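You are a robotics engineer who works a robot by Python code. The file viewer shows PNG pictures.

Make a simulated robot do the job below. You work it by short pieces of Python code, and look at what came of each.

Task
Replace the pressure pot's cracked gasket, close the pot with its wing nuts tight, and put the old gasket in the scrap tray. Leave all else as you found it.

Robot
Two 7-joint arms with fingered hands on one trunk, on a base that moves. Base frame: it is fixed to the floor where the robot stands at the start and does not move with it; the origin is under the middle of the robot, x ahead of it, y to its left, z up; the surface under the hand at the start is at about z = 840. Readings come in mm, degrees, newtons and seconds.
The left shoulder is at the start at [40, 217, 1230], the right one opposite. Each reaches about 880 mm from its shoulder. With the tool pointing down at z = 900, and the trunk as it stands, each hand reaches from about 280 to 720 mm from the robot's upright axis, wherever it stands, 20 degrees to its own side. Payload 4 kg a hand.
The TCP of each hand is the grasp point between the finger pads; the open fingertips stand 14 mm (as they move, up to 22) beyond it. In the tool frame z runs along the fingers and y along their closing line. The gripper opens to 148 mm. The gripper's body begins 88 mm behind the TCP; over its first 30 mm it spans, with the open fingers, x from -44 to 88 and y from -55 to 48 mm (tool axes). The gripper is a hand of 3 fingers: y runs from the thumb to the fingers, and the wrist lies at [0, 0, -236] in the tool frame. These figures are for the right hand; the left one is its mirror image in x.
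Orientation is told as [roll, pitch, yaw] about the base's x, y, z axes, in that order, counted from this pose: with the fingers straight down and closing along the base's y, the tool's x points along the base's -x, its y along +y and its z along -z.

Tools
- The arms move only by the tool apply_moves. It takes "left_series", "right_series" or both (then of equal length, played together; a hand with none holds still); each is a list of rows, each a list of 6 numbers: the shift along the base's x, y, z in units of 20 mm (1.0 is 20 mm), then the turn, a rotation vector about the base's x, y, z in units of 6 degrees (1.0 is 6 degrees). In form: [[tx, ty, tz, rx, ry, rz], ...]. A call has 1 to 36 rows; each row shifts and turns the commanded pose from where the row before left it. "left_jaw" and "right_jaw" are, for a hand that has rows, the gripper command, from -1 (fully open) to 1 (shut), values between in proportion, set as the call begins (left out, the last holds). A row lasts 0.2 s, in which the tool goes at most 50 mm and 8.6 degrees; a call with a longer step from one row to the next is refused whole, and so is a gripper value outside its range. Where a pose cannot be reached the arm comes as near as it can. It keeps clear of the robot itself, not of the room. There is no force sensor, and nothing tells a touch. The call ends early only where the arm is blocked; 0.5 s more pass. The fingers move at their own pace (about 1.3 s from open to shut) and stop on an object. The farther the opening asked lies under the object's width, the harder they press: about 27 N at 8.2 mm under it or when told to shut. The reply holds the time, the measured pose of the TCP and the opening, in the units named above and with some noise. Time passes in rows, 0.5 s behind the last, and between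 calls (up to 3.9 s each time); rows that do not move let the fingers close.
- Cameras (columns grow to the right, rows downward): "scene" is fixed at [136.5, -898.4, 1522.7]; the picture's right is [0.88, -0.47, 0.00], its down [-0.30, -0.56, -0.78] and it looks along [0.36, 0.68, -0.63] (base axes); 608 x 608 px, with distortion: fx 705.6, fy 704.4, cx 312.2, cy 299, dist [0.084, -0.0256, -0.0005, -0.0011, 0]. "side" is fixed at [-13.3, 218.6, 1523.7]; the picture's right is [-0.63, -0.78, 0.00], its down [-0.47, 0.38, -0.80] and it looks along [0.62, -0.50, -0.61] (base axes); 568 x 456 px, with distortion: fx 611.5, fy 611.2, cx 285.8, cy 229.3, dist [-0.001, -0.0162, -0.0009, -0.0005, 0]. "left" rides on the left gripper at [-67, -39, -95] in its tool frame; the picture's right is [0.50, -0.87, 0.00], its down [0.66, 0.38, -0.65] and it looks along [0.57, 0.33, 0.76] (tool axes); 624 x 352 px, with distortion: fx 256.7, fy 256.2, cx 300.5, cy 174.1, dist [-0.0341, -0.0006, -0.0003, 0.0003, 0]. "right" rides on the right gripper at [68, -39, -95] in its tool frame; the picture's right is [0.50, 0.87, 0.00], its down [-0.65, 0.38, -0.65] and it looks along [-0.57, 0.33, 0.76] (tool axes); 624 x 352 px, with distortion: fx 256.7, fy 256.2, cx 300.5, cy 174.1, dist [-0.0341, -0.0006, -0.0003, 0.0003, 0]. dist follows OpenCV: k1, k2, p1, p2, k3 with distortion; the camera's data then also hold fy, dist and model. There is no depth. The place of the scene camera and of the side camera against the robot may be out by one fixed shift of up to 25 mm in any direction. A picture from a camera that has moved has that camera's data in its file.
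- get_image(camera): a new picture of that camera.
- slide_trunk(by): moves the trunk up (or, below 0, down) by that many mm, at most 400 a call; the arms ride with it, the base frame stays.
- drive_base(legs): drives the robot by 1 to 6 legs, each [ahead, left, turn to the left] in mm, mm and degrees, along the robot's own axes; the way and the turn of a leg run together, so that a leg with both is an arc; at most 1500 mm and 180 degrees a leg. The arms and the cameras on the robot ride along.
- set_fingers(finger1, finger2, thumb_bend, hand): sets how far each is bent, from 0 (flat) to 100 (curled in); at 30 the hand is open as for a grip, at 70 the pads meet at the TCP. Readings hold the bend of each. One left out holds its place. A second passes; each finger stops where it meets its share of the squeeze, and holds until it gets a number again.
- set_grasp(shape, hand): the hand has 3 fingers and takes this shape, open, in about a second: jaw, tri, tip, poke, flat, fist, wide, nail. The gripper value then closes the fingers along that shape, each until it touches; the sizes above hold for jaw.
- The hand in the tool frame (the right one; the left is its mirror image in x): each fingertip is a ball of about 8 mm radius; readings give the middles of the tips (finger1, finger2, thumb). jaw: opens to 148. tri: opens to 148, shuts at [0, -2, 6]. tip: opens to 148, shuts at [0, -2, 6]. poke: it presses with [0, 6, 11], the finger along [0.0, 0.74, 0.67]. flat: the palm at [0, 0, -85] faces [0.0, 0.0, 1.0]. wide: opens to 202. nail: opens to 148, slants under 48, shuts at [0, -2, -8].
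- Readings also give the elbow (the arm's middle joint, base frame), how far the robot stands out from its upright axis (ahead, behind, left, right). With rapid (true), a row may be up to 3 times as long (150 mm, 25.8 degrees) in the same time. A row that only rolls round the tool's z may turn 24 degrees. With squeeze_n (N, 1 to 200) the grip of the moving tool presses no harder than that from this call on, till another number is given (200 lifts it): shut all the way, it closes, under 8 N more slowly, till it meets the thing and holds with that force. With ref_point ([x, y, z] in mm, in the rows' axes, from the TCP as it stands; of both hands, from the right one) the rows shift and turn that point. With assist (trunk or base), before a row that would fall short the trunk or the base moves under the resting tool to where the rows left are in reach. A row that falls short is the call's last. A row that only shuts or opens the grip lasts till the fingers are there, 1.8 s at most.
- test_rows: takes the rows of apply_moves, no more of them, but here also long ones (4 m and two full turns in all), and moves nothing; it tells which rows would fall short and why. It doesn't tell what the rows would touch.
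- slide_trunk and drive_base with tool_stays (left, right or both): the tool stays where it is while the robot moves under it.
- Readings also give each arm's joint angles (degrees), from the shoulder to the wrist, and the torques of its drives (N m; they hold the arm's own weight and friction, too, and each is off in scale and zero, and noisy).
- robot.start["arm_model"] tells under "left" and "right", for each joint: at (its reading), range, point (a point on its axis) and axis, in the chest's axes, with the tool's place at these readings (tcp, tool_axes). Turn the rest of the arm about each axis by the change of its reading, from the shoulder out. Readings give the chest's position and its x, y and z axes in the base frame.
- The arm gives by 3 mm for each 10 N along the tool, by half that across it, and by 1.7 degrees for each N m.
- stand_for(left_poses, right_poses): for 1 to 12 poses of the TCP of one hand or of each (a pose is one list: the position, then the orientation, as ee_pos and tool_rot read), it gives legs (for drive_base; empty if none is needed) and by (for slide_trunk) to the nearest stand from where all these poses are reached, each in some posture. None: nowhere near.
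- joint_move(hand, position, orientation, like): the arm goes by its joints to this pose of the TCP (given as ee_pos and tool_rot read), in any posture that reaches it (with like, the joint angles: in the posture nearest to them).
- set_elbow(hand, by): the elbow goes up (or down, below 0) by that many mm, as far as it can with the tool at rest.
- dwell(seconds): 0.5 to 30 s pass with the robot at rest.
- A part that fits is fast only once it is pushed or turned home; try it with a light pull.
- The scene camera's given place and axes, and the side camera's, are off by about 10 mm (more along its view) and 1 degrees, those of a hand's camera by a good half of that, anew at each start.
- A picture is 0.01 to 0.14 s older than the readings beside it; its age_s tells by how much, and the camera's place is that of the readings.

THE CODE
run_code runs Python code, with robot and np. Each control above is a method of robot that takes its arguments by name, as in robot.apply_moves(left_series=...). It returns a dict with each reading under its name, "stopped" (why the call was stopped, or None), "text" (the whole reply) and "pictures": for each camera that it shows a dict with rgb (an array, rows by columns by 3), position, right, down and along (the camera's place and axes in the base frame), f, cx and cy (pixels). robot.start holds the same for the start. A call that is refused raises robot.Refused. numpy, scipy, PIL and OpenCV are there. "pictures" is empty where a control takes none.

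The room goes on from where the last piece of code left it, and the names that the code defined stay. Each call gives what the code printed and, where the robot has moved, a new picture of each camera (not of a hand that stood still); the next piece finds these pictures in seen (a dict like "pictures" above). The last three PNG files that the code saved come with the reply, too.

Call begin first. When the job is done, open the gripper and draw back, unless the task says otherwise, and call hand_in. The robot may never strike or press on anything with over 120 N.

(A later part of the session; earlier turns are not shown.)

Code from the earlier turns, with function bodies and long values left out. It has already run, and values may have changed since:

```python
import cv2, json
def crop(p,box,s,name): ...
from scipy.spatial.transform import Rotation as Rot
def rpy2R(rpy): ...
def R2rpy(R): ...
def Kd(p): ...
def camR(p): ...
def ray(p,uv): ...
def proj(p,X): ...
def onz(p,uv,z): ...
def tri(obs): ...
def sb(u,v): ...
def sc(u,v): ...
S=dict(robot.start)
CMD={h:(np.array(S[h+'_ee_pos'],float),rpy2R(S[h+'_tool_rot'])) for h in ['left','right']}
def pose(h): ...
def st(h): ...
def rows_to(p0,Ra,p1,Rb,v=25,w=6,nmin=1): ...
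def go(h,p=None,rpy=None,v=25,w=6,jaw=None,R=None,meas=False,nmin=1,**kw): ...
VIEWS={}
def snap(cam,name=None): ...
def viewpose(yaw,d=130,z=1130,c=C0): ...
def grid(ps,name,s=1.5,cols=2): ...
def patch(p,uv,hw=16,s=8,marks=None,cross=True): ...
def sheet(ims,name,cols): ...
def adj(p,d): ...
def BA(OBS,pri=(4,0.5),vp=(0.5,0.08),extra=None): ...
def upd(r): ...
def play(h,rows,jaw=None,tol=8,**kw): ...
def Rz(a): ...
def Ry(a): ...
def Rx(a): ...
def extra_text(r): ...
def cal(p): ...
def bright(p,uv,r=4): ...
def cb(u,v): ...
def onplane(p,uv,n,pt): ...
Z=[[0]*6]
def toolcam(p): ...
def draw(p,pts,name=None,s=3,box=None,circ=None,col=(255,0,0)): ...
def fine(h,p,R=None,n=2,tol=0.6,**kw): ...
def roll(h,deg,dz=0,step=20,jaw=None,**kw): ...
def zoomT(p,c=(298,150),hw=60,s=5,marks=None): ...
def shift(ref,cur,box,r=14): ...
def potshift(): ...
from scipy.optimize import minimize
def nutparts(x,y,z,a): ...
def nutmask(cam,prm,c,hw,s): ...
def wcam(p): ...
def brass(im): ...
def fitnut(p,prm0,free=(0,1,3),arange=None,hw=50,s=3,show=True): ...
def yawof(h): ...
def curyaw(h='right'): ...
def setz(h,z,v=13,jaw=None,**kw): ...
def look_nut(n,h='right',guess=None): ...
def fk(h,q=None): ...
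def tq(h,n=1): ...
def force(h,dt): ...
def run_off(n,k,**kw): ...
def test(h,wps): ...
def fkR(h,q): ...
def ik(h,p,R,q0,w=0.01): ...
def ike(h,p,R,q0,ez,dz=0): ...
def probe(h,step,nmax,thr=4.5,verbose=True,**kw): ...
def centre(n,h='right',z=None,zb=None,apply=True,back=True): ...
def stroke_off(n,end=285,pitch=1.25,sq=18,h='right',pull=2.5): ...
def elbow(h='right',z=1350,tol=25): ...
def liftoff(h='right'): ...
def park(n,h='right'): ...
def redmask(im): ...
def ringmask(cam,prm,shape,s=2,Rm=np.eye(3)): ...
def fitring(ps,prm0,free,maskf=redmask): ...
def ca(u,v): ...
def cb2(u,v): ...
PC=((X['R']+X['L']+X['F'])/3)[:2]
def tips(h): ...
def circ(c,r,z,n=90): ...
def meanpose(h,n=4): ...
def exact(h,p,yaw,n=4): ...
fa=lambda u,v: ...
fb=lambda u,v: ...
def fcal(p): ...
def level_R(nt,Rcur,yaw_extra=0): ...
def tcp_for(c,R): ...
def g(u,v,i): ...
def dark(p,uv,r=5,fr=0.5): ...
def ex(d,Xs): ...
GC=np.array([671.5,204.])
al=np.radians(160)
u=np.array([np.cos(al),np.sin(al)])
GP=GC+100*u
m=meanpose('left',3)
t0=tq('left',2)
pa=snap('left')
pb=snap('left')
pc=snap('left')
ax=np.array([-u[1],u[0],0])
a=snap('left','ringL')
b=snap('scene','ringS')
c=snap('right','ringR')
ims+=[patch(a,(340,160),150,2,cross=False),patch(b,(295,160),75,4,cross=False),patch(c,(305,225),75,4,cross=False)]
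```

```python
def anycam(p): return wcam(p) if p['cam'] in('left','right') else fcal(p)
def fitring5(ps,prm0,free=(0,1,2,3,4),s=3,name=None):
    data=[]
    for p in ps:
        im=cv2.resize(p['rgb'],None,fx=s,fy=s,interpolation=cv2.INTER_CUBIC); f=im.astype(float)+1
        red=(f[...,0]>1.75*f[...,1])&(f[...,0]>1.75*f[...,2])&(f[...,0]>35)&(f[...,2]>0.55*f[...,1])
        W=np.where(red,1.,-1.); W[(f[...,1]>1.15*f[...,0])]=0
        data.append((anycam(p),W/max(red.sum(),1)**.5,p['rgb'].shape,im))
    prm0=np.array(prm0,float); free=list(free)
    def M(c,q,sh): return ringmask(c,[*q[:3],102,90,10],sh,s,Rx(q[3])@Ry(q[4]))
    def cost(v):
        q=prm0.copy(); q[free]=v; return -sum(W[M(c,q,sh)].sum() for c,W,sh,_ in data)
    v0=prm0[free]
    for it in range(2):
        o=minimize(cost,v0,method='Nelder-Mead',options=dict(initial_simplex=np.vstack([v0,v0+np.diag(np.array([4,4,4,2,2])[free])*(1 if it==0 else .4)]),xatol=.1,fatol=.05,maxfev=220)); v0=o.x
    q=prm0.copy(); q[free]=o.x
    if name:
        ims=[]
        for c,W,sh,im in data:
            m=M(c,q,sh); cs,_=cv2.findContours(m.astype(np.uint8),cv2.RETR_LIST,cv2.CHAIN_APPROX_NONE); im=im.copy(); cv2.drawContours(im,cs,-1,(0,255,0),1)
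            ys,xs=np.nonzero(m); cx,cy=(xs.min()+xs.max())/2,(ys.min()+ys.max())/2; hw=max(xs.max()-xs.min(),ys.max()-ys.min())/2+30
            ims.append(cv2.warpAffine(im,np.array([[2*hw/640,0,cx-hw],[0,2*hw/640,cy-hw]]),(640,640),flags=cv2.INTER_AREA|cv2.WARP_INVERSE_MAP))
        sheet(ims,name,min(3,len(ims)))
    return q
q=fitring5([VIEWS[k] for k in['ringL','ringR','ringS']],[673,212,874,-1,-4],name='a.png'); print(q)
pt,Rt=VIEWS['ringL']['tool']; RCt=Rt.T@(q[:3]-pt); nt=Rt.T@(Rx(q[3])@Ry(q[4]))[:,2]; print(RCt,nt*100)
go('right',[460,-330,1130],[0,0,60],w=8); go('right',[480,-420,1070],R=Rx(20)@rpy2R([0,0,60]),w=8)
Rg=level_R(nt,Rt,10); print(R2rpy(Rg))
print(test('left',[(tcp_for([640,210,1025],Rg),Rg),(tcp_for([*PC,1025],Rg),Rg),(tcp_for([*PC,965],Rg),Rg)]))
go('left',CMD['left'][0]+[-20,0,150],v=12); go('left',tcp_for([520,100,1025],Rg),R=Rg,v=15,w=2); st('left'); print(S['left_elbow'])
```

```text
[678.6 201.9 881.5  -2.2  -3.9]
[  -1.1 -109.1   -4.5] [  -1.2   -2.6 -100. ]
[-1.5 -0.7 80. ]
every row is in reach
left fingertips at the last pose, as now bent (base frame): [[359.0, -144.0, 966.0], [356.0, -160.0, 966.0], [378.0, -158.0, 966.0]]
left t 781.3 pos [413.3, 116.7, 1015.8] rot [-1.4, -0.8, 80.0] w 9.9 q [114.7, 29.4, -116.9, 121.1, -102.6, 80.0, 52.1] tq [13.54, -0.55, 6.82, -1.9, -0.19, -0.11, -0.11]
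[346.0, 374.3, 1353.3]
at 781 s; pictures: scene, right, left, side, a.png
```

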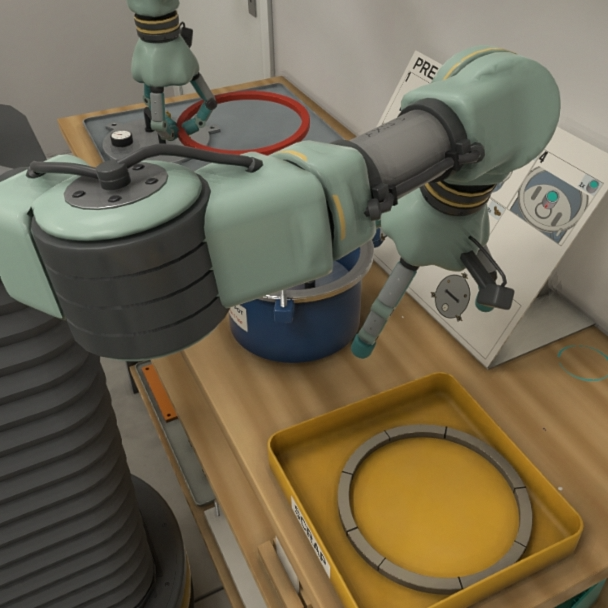

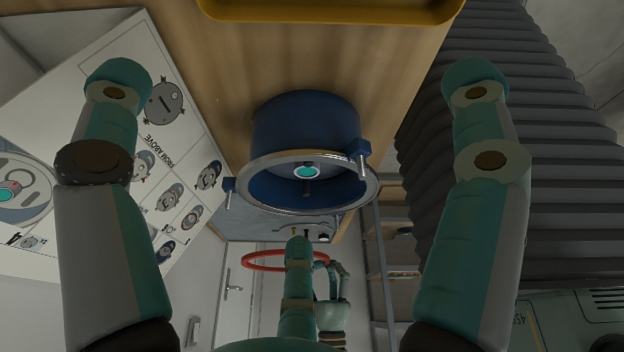

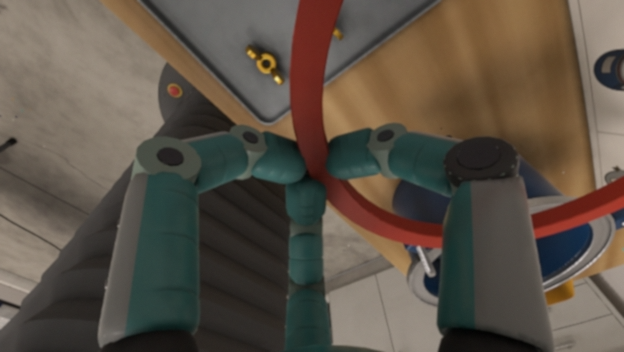

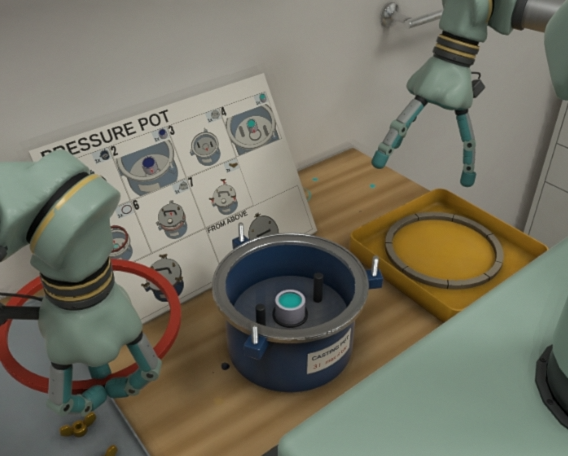

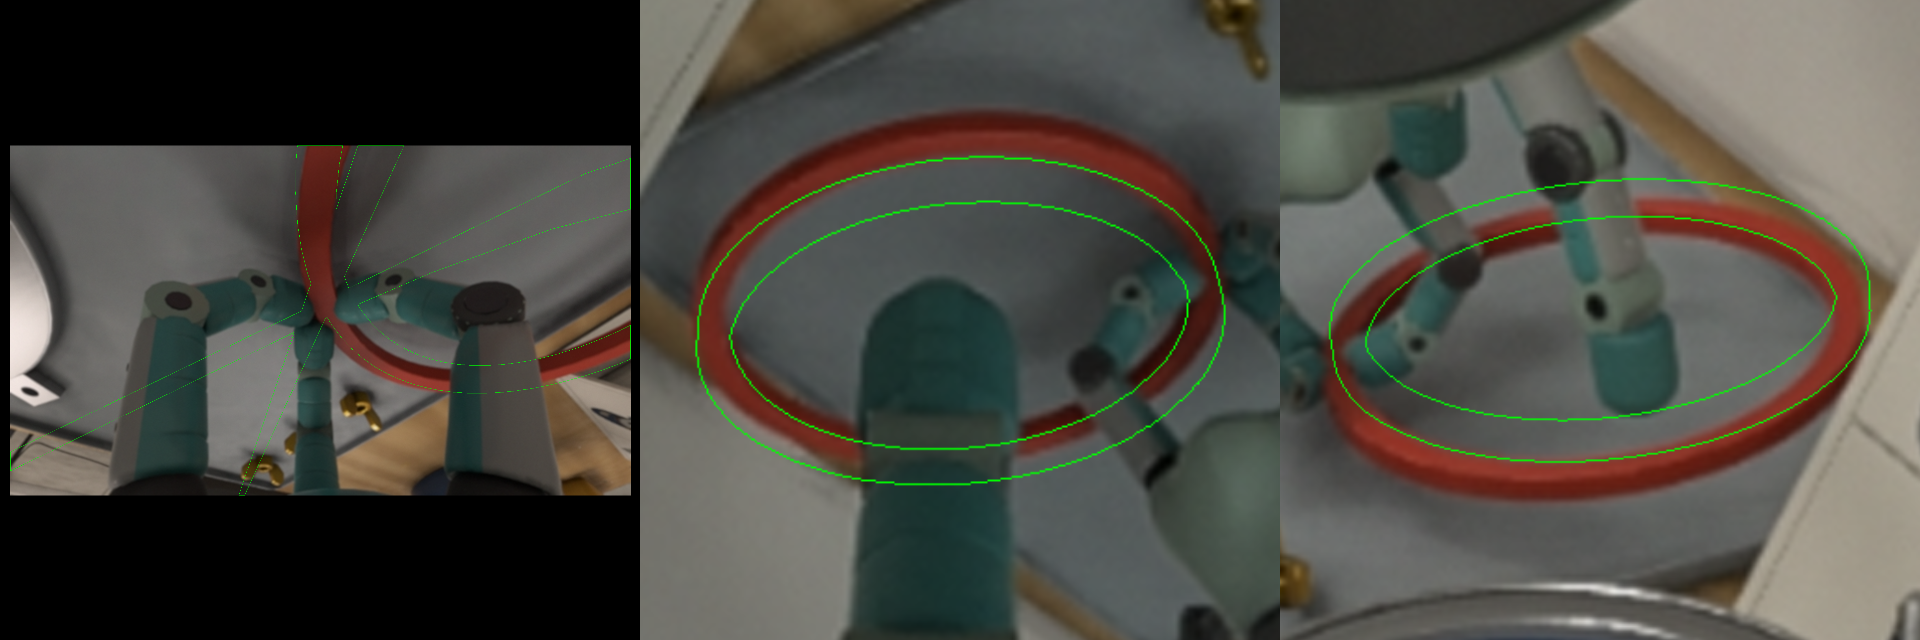

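```python
def ringmask(cam,prm,shape,s=2,Rm=np.eye(3)):
    cx,cy,z0,Ro,Ri,hh=prm; th=np.linspace(0,2*np.pi,73); m=np.zeros((shape[0]*s,shape[1]*s),np.uint8)
    P3=np.array([np.c_[r*np.cos(th),r*np.sin(th),np.full_like(th,z)]@Rm.T+[cx,cy,z0] for r,z in[(Ro,0),(Ro,hh),(Ri,hh),(Ri,0)]])
    Xc=(P3-cam['position'])@camR(cam).T; ok=((Xc[...,2]>10)&(np.hypot(Xc[...,0],Xc[...,1])<2.1*Xc[...,2])).all(0)
    uv=((proj(cam,P3.reshape(-1,3))+.5)*s-.5).reshape(4,-1,2)
    for i in range(72):
        if ok[i] and ok[i+1]: cv2.fillConvexPoly(m,cv2.convexHull(np.round(uv[:,i:i+2].reshape(-1,2)*16).astype(np.int32)),255,cv2.LINE_8,4)
    return m>0
q=fitring5([VIEWS[k] for k in['ringL','ringR','ringS']],[675,212,874,-1,-4],name='a.png'); print(q)
pt,Rt=VIEWS['ringL']['tool']; RCt=Rt.T@(q[:3]-pt); nt=Rt.T@(Rx(q[3])@Ry(q[4]))[:,2]; print(RCt,nt*100)
def ringguess():
    pt,Rt=pose('left'); n=Rt@nt; return [*(pt+Rt@RCt),-np.degrees(np.arcsin(n[1])),np.degrees(np.arcsin(n[0]))]
ps=[snap(k) for k in['left','right','side']]; print(np.array(ringguess())); q=fitring5(ps,ringguess(),name='b.png'); print(q)
pt,Rt=ps[0]['tool']; RCt=Rt.T@(q[:3]-pt); nt=Rt.T@(Rx(q[3])@Ry(q[4]))[:,2]; print(RCt,nt*100)
```

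```text
[669.2 193.3 876.2  -0.9  -6.3]
[  10.3 -102.7    0.2] [   2.3    0.6 -100. ]
[ 512.6   88.7 1018.     1.8   -2.1]
[ 512.5   88.5 1018.4    1.8   -2.3]
[  10.5 -102.7   -0.3] [   2.4    0.9 -100. ]
at 781 s; pictures: a.png, b.png
```

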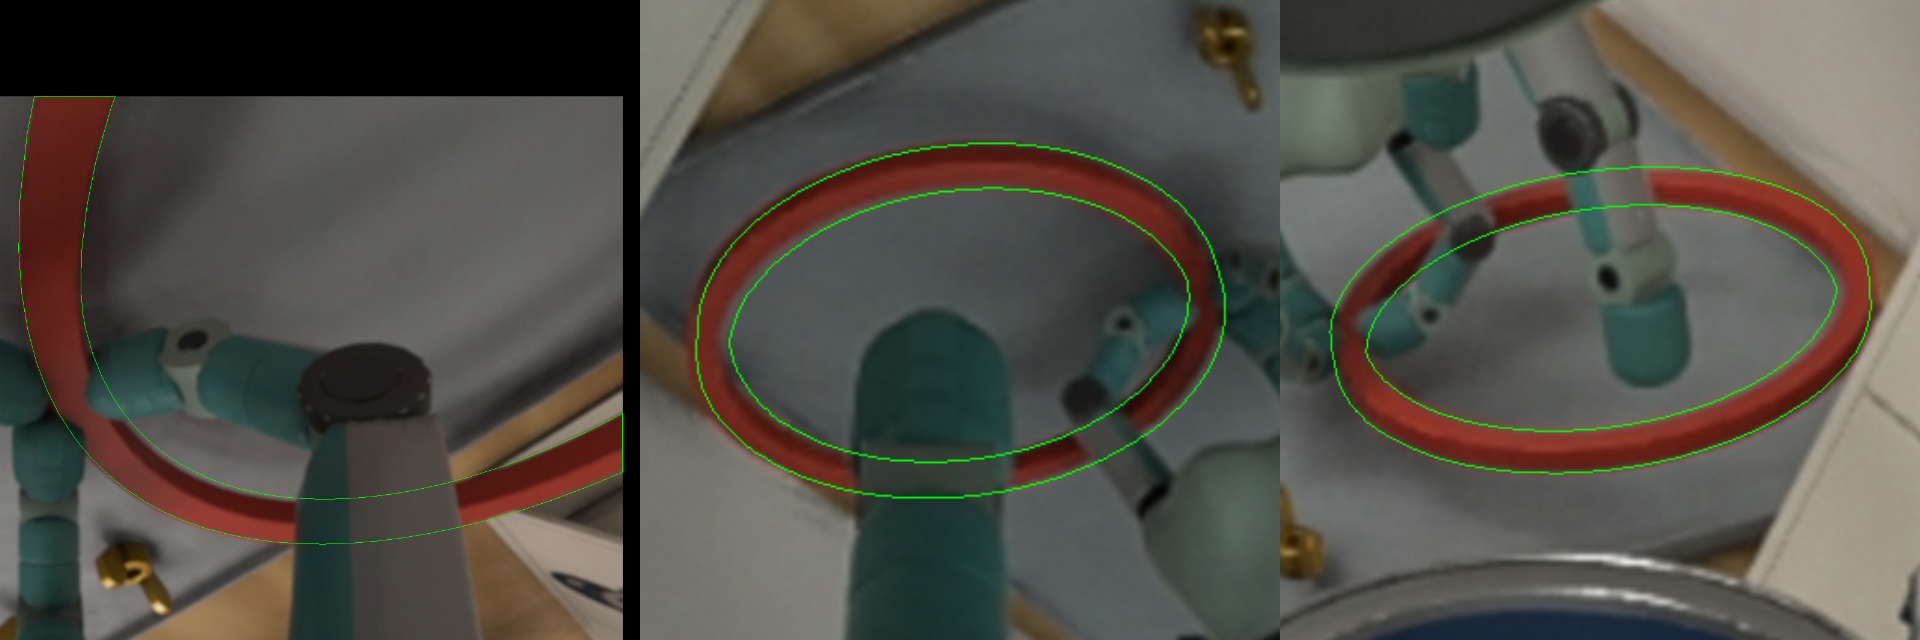

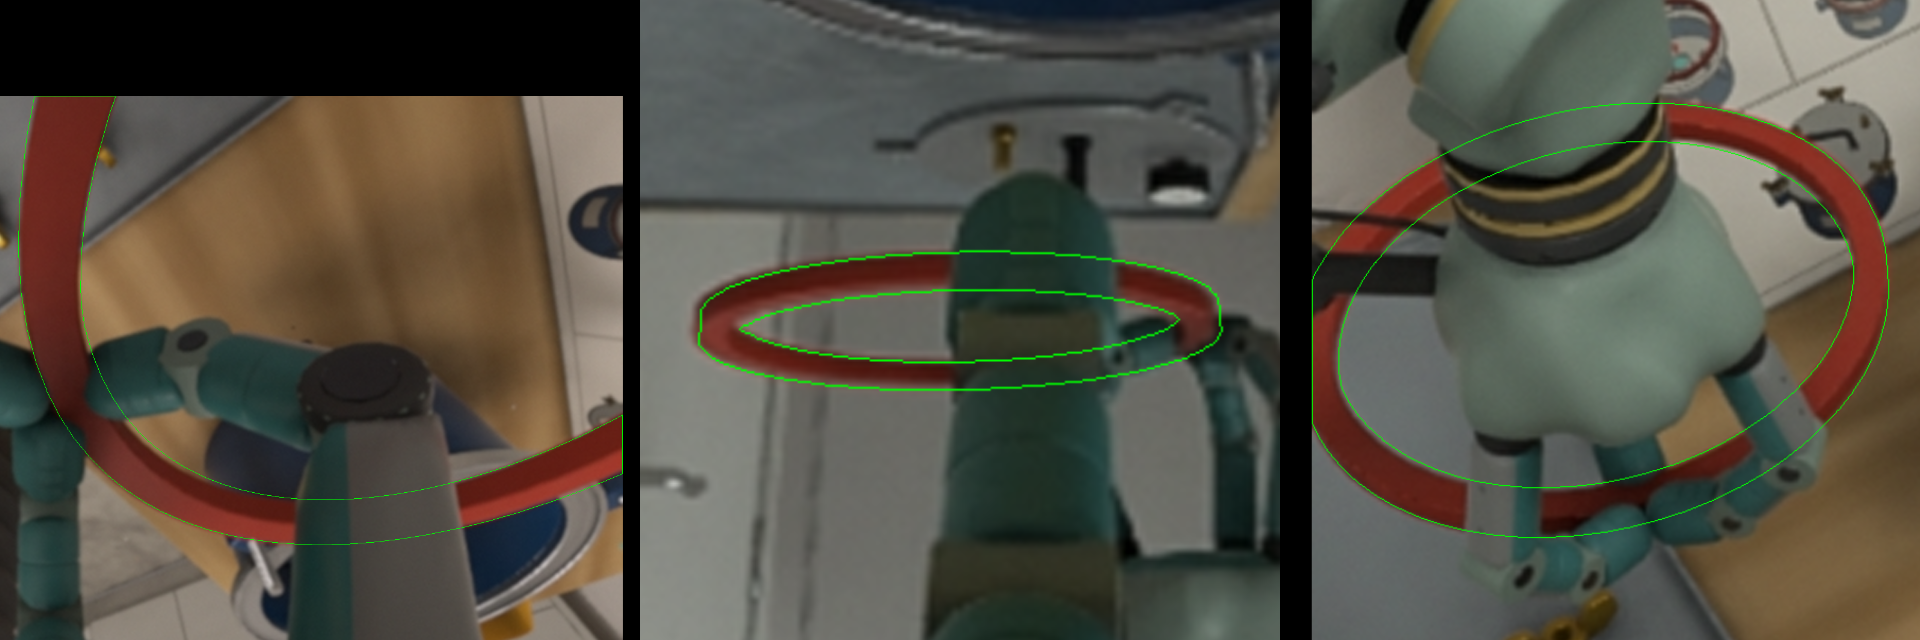

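```python
Rg=level_R(nt,pose('left')[1],8); print(R2rpy(Rg))
go('left',tcp_for([*PC,1020],Rg),R=Rg,v=15,w=2); st('left'); print(S['left_elbow'])
def exactR(h,p,R,n=4):
    m=meanpose(h,n); e=np.array(p,float)-m[:3]; rv=Rot.from_matrix(R@rpy2R(m[3:]).T).as_rotvec(degrees=True)
    play(h,[list(e/20)+list(rv/6),[0]*6]); return e,rv
print(exactR('left',tcp_for([*PC,1020],Rg),Rg))
play('left',[[0,0,-4/20,0,0,0]]*10); upd(robot.dwell(seconds=.5)); st('left')
ps=[snap(k) for k in['left','right','side']]; print(np.array(ringguess())); q=fitring5(ps,ringguess(),name='b.png'); print(q,PC)
```

```text
[ 0.5  1.4 88. ]
left t 785.6 pos [368.7, -160.7, 1017.8] rot [0.8, 1.3, 88.0] w 9.9 q [108.6, -11.2, -104.1, 92.5, -95.4, 83.8, 72.2] tq [13.64, 3.08, 7.32, -2.52, -0.22, -0.21, -0.03]
[377.0, 117.5, 1334.4]
(array([-1.6,  1.6,  2.7]), array([-0.1, -0.3,  0. ]))
left t 791.2 pos [367.1, -157.7, 980.9] rot [0.3, 1.1, 88.0] w 9.9 q [105.1, -11.9, -107.2, 93.4, -98.7, 80.7, 75.4] tq [14.16, 2.19, 7.31, -2.26, -0.2, -0.1, -0.08]
[ 469.3 -171.8  980.8    0.3   -0.3]
[ 469.2 -172.4  981.     0.1   -0.4] [ 469.2 -173.1]
at 791 s; pictures: scene, left, side, b.png
```

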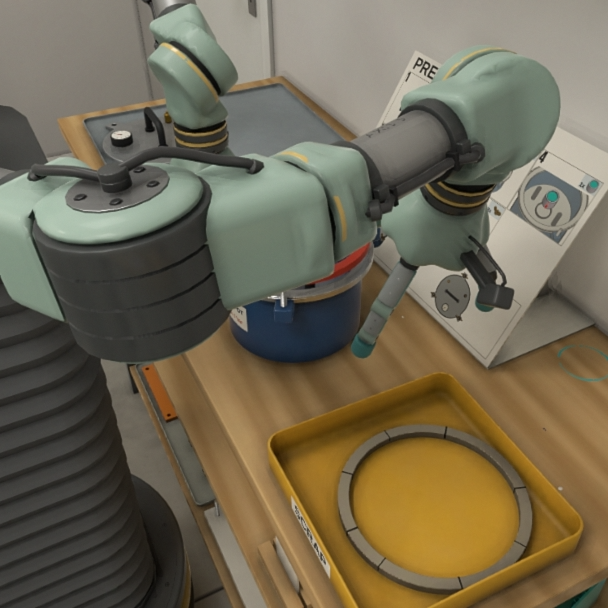

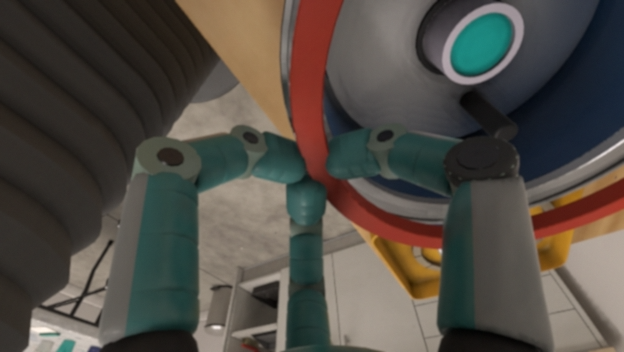

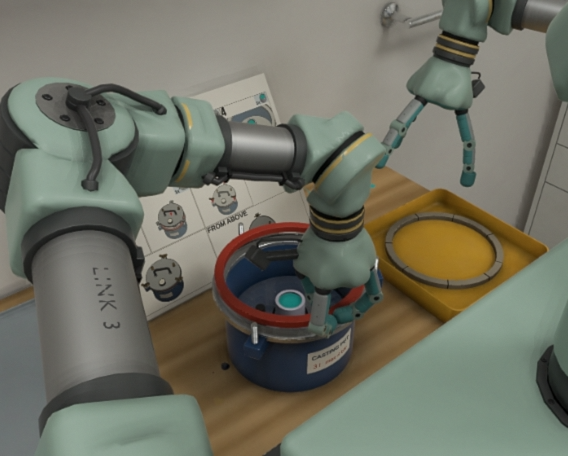

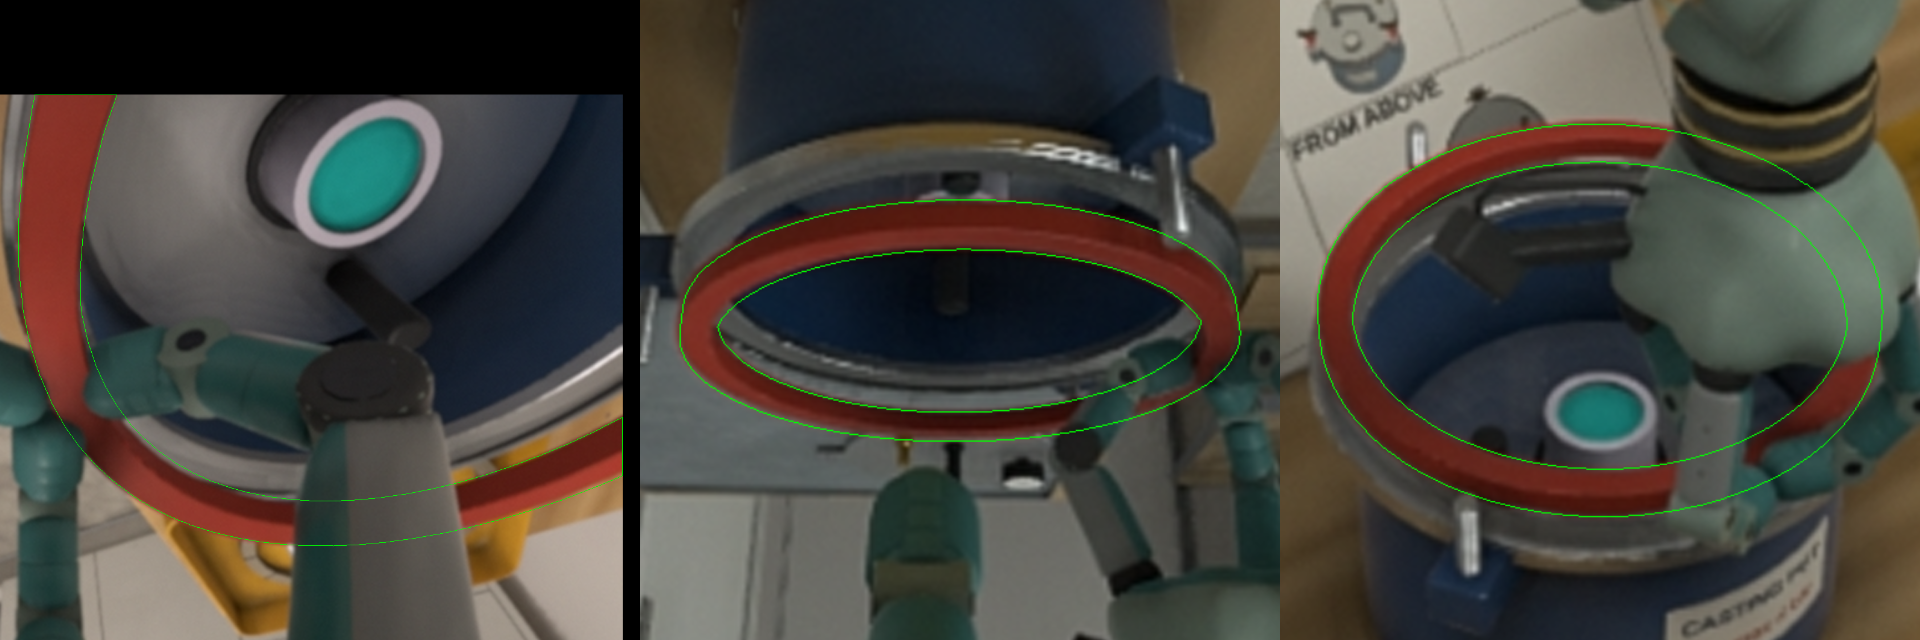

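```python
play('left',[[0,-0.7/20,-3/20,0,0,0],[0,0,-3/20,0,0,0]])
out=probe('left',-1.2,10,thr=2.5)
ps=[snap(k) for k in['left','right','side']]; q=fitring5(ps,ringguess(),name='b.png'); print(q,PC)
```

```text
[[974.7 971.5   0.4   0.4   0.7]
 [973.5 970.    0.1  -0.2   0.1]
 [972.3 969.9   0.7   0.5   1.9]
 [971.1 968.8   0.4   0.3   0.1]
 [969.9 967.4   0.2  -0.3   0.9]
 [968.7 967.8   0.6   0.4   1.2]
 [967.5 965.7   0.1  -0.8   1. ]
 [966.3 965.7  -0.3  -0.4   4.1]]
[ 469.3 -173.2  965.4   -0.1   -0. ] [ 469.2 -173.1]
at 797 s; pictures: scene, left, side, b.png
```

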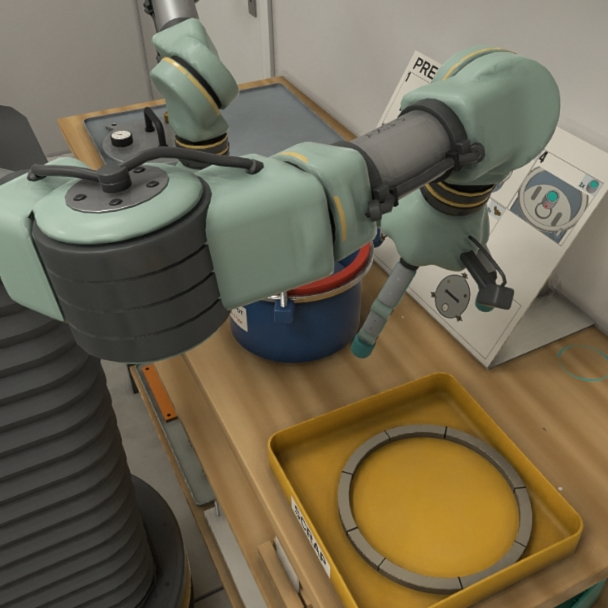

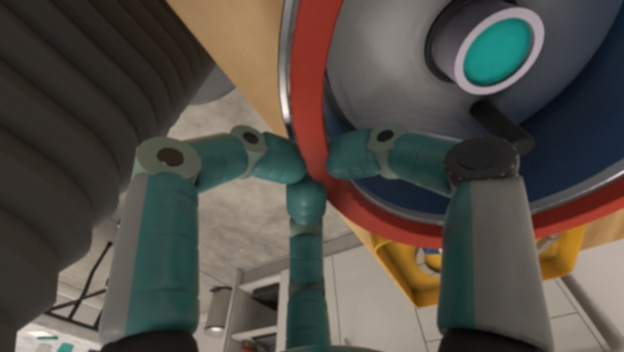

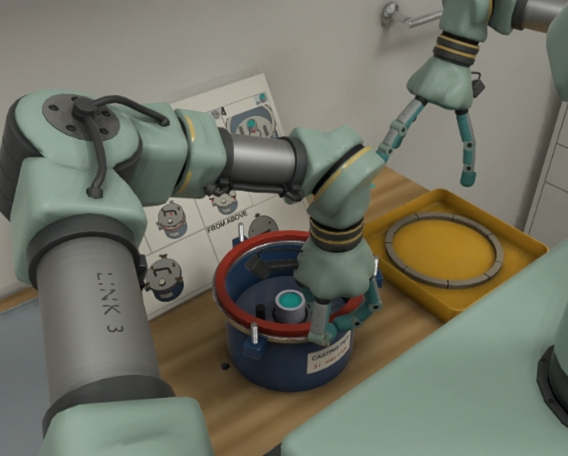

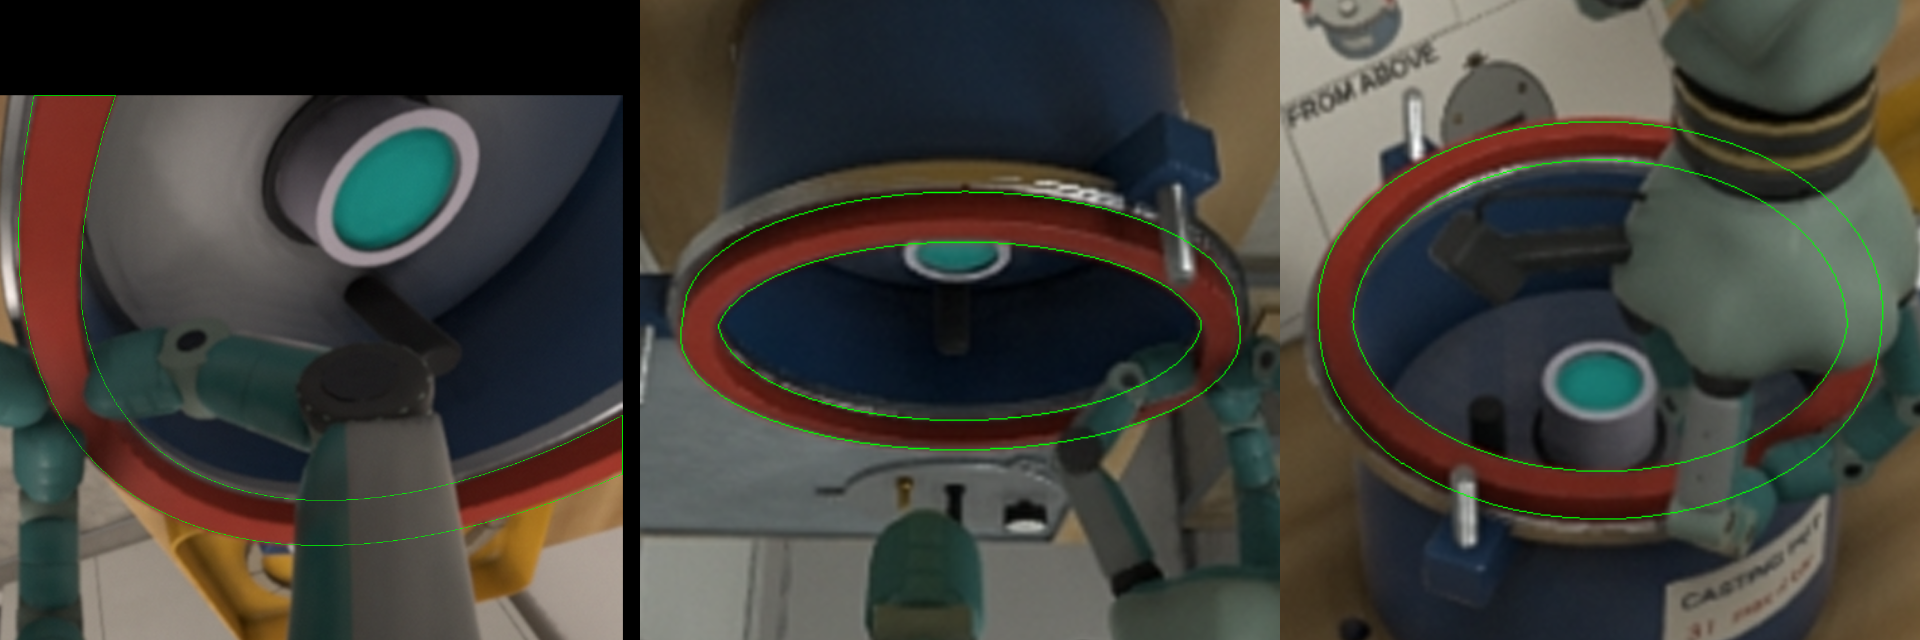

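```python
play('left',Z*3,jaw=1,squeeze_n=5); play('left',Z*2,jaw=1-2*22/148); play('left',Z*2,jaw=1-2*40/148); print(S['left_grip_width'])
play('left',[[0,0,3/20,0,0,0]]*6); play('left',[[0,0,15/20,0,0,0]]*7)
go('left',[440,300,1090],[0,0,90]); upd(robot.set_grasp(shape='jaw',hand='left'))
p1=snap('right','seat_side')
go('right',[460,-330,1130],[0,0,90],w=8); go('right',[470,-175,1120],[0,0,90])
go('right',[460,-175,1090],R=Ry(-38)@rpy2R([0,0,150]),w=8); upd(robot.dwell(seconds=0.5)); p=snap('right','top4')
crop(p,(160,0,450,290),4.5,'a.png'); crop(p1,(205,110,405,240),7,'b.png')
print(fitring5([p,p1,snap('side'),snap('scene')],[*PC,965,0,0]))
```

```text
40.3
[ 469.8 -171.8  965.    -0.1    0. ]
at 817 s; pictures: scene, right, left, side, a.png, b.png
```

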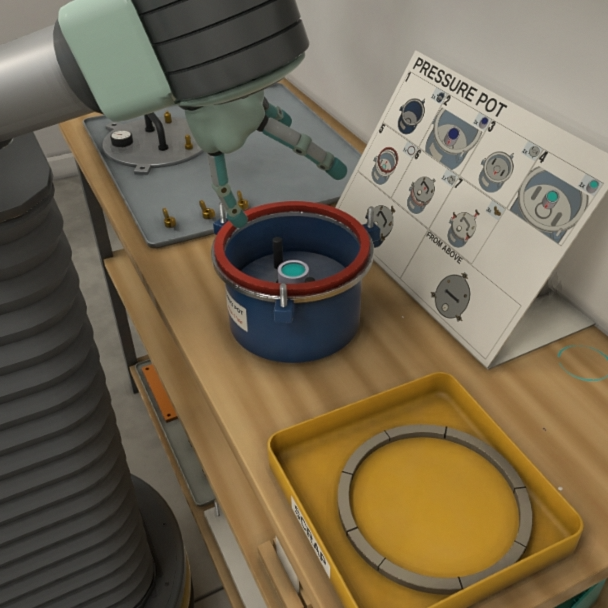

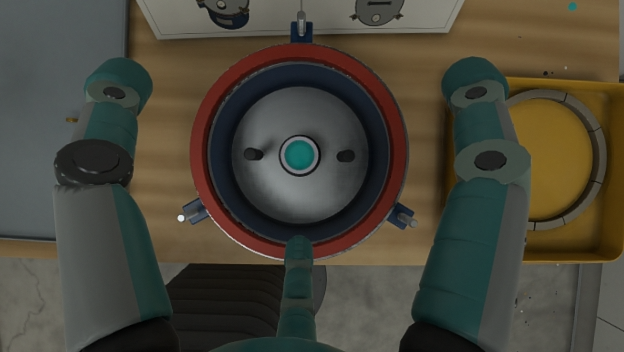

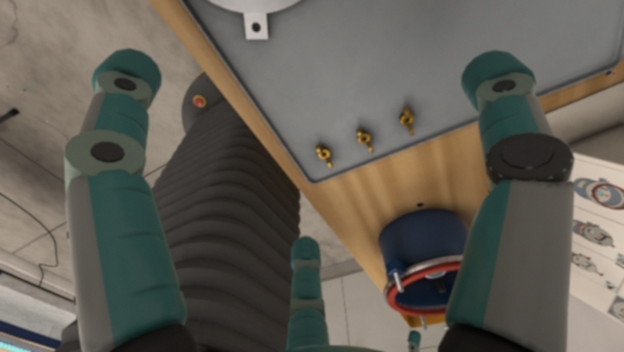

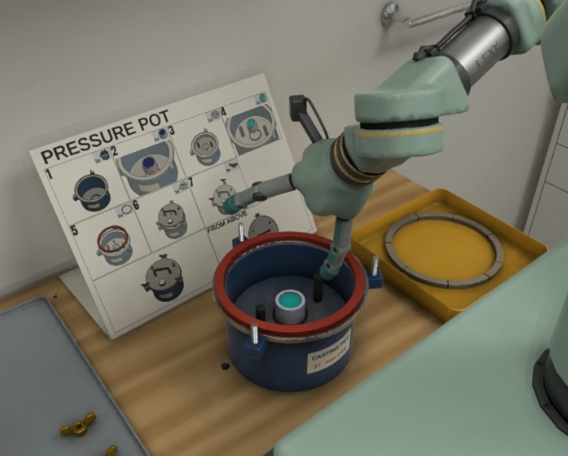

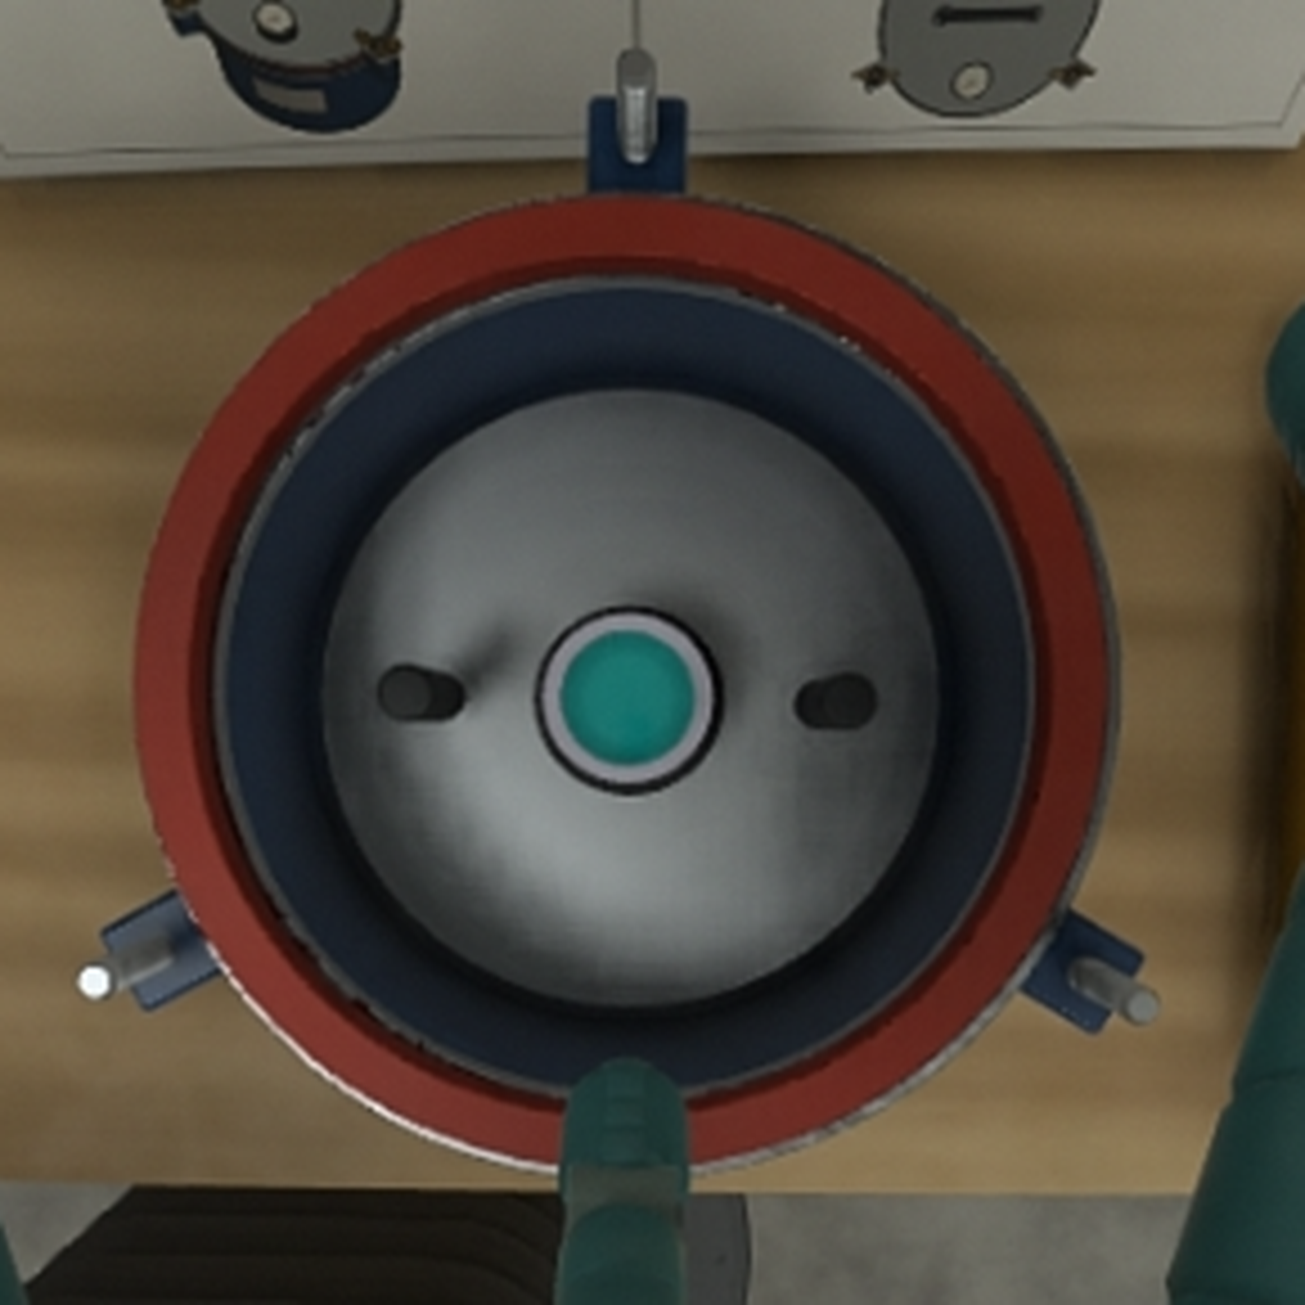

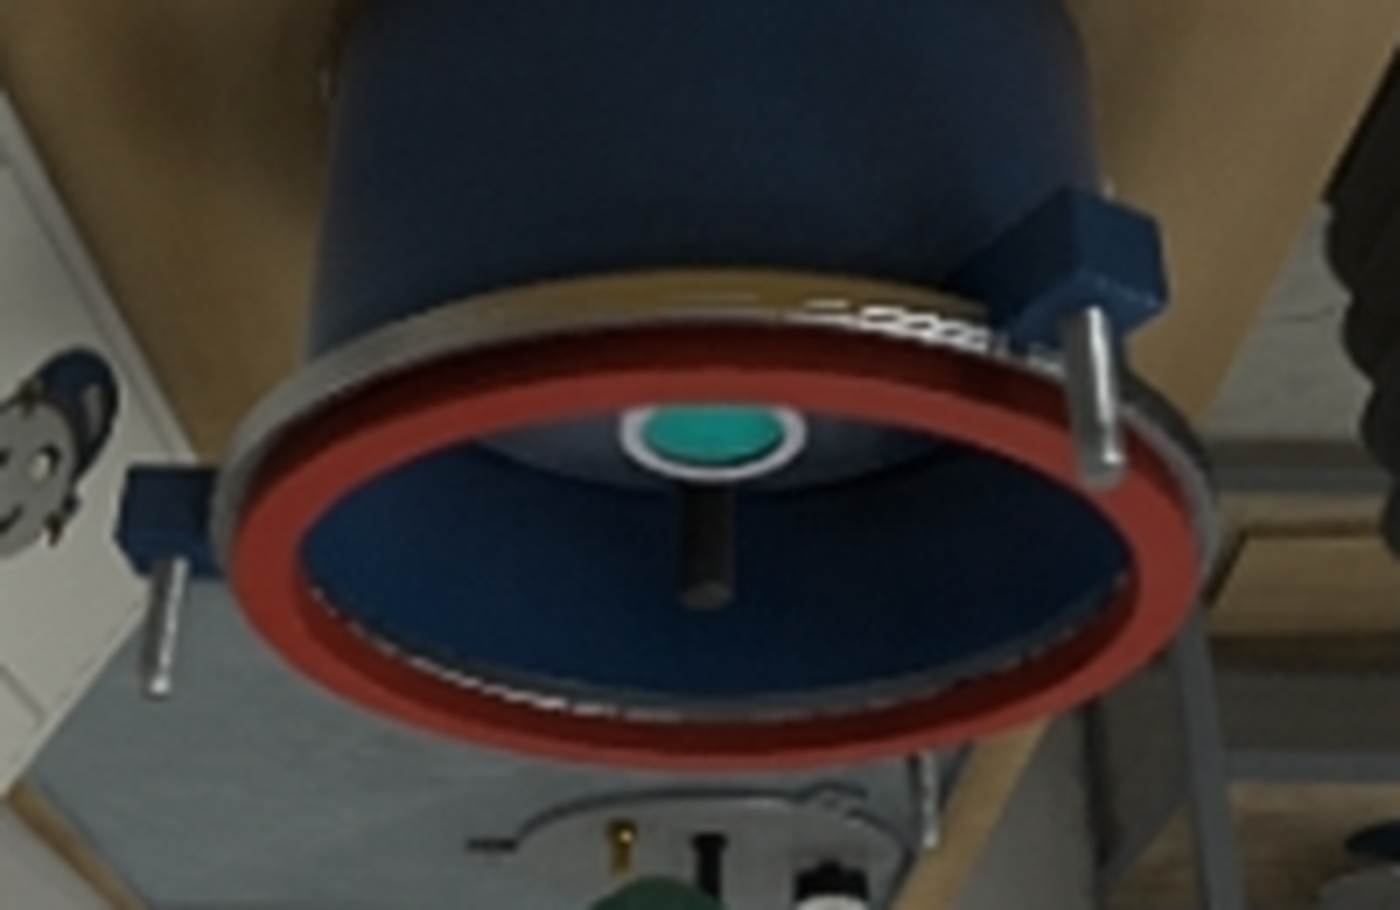

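```python
go('right',[470,-175,1120],[0,0,150],w=8); roll('right',90,step=12)
go('right',[465,-30,1060],[0,0,240]); elbow('right',1360)
go('right',[465,10,1005],R=Rx(-25)@rpy2R([0,0,240]),w=5,v=12); upd(robot.dwell(seconds=.5)); st('right'); p=snap('right','seat_left')
crop(p,(150,80,460,250),6,'a.png')
print(fitring5([p,VIEWS['top4'],VIEWS['seat_side']],[*PC,965,0,0]))
crop(VIEWS['pot_side1'],(200,110,400,230),9,'b.png')
```

```text
right t 824.6 pos [466.6, 11.2, 1000.6] rot [12.7, -21.5, -122.2] w 147.3 q [110.7, -9.7, -122.0, 80.6, -98.1, 103.0, -104.1] tq [22.39, 2.43, 3.77, -2.85, -0.05, 0.14, 0.08]
[ 469.8 -172.   964.9    0.7    0.1]
at 825 s; pictures: scene, right, side, a.png, b.png
```

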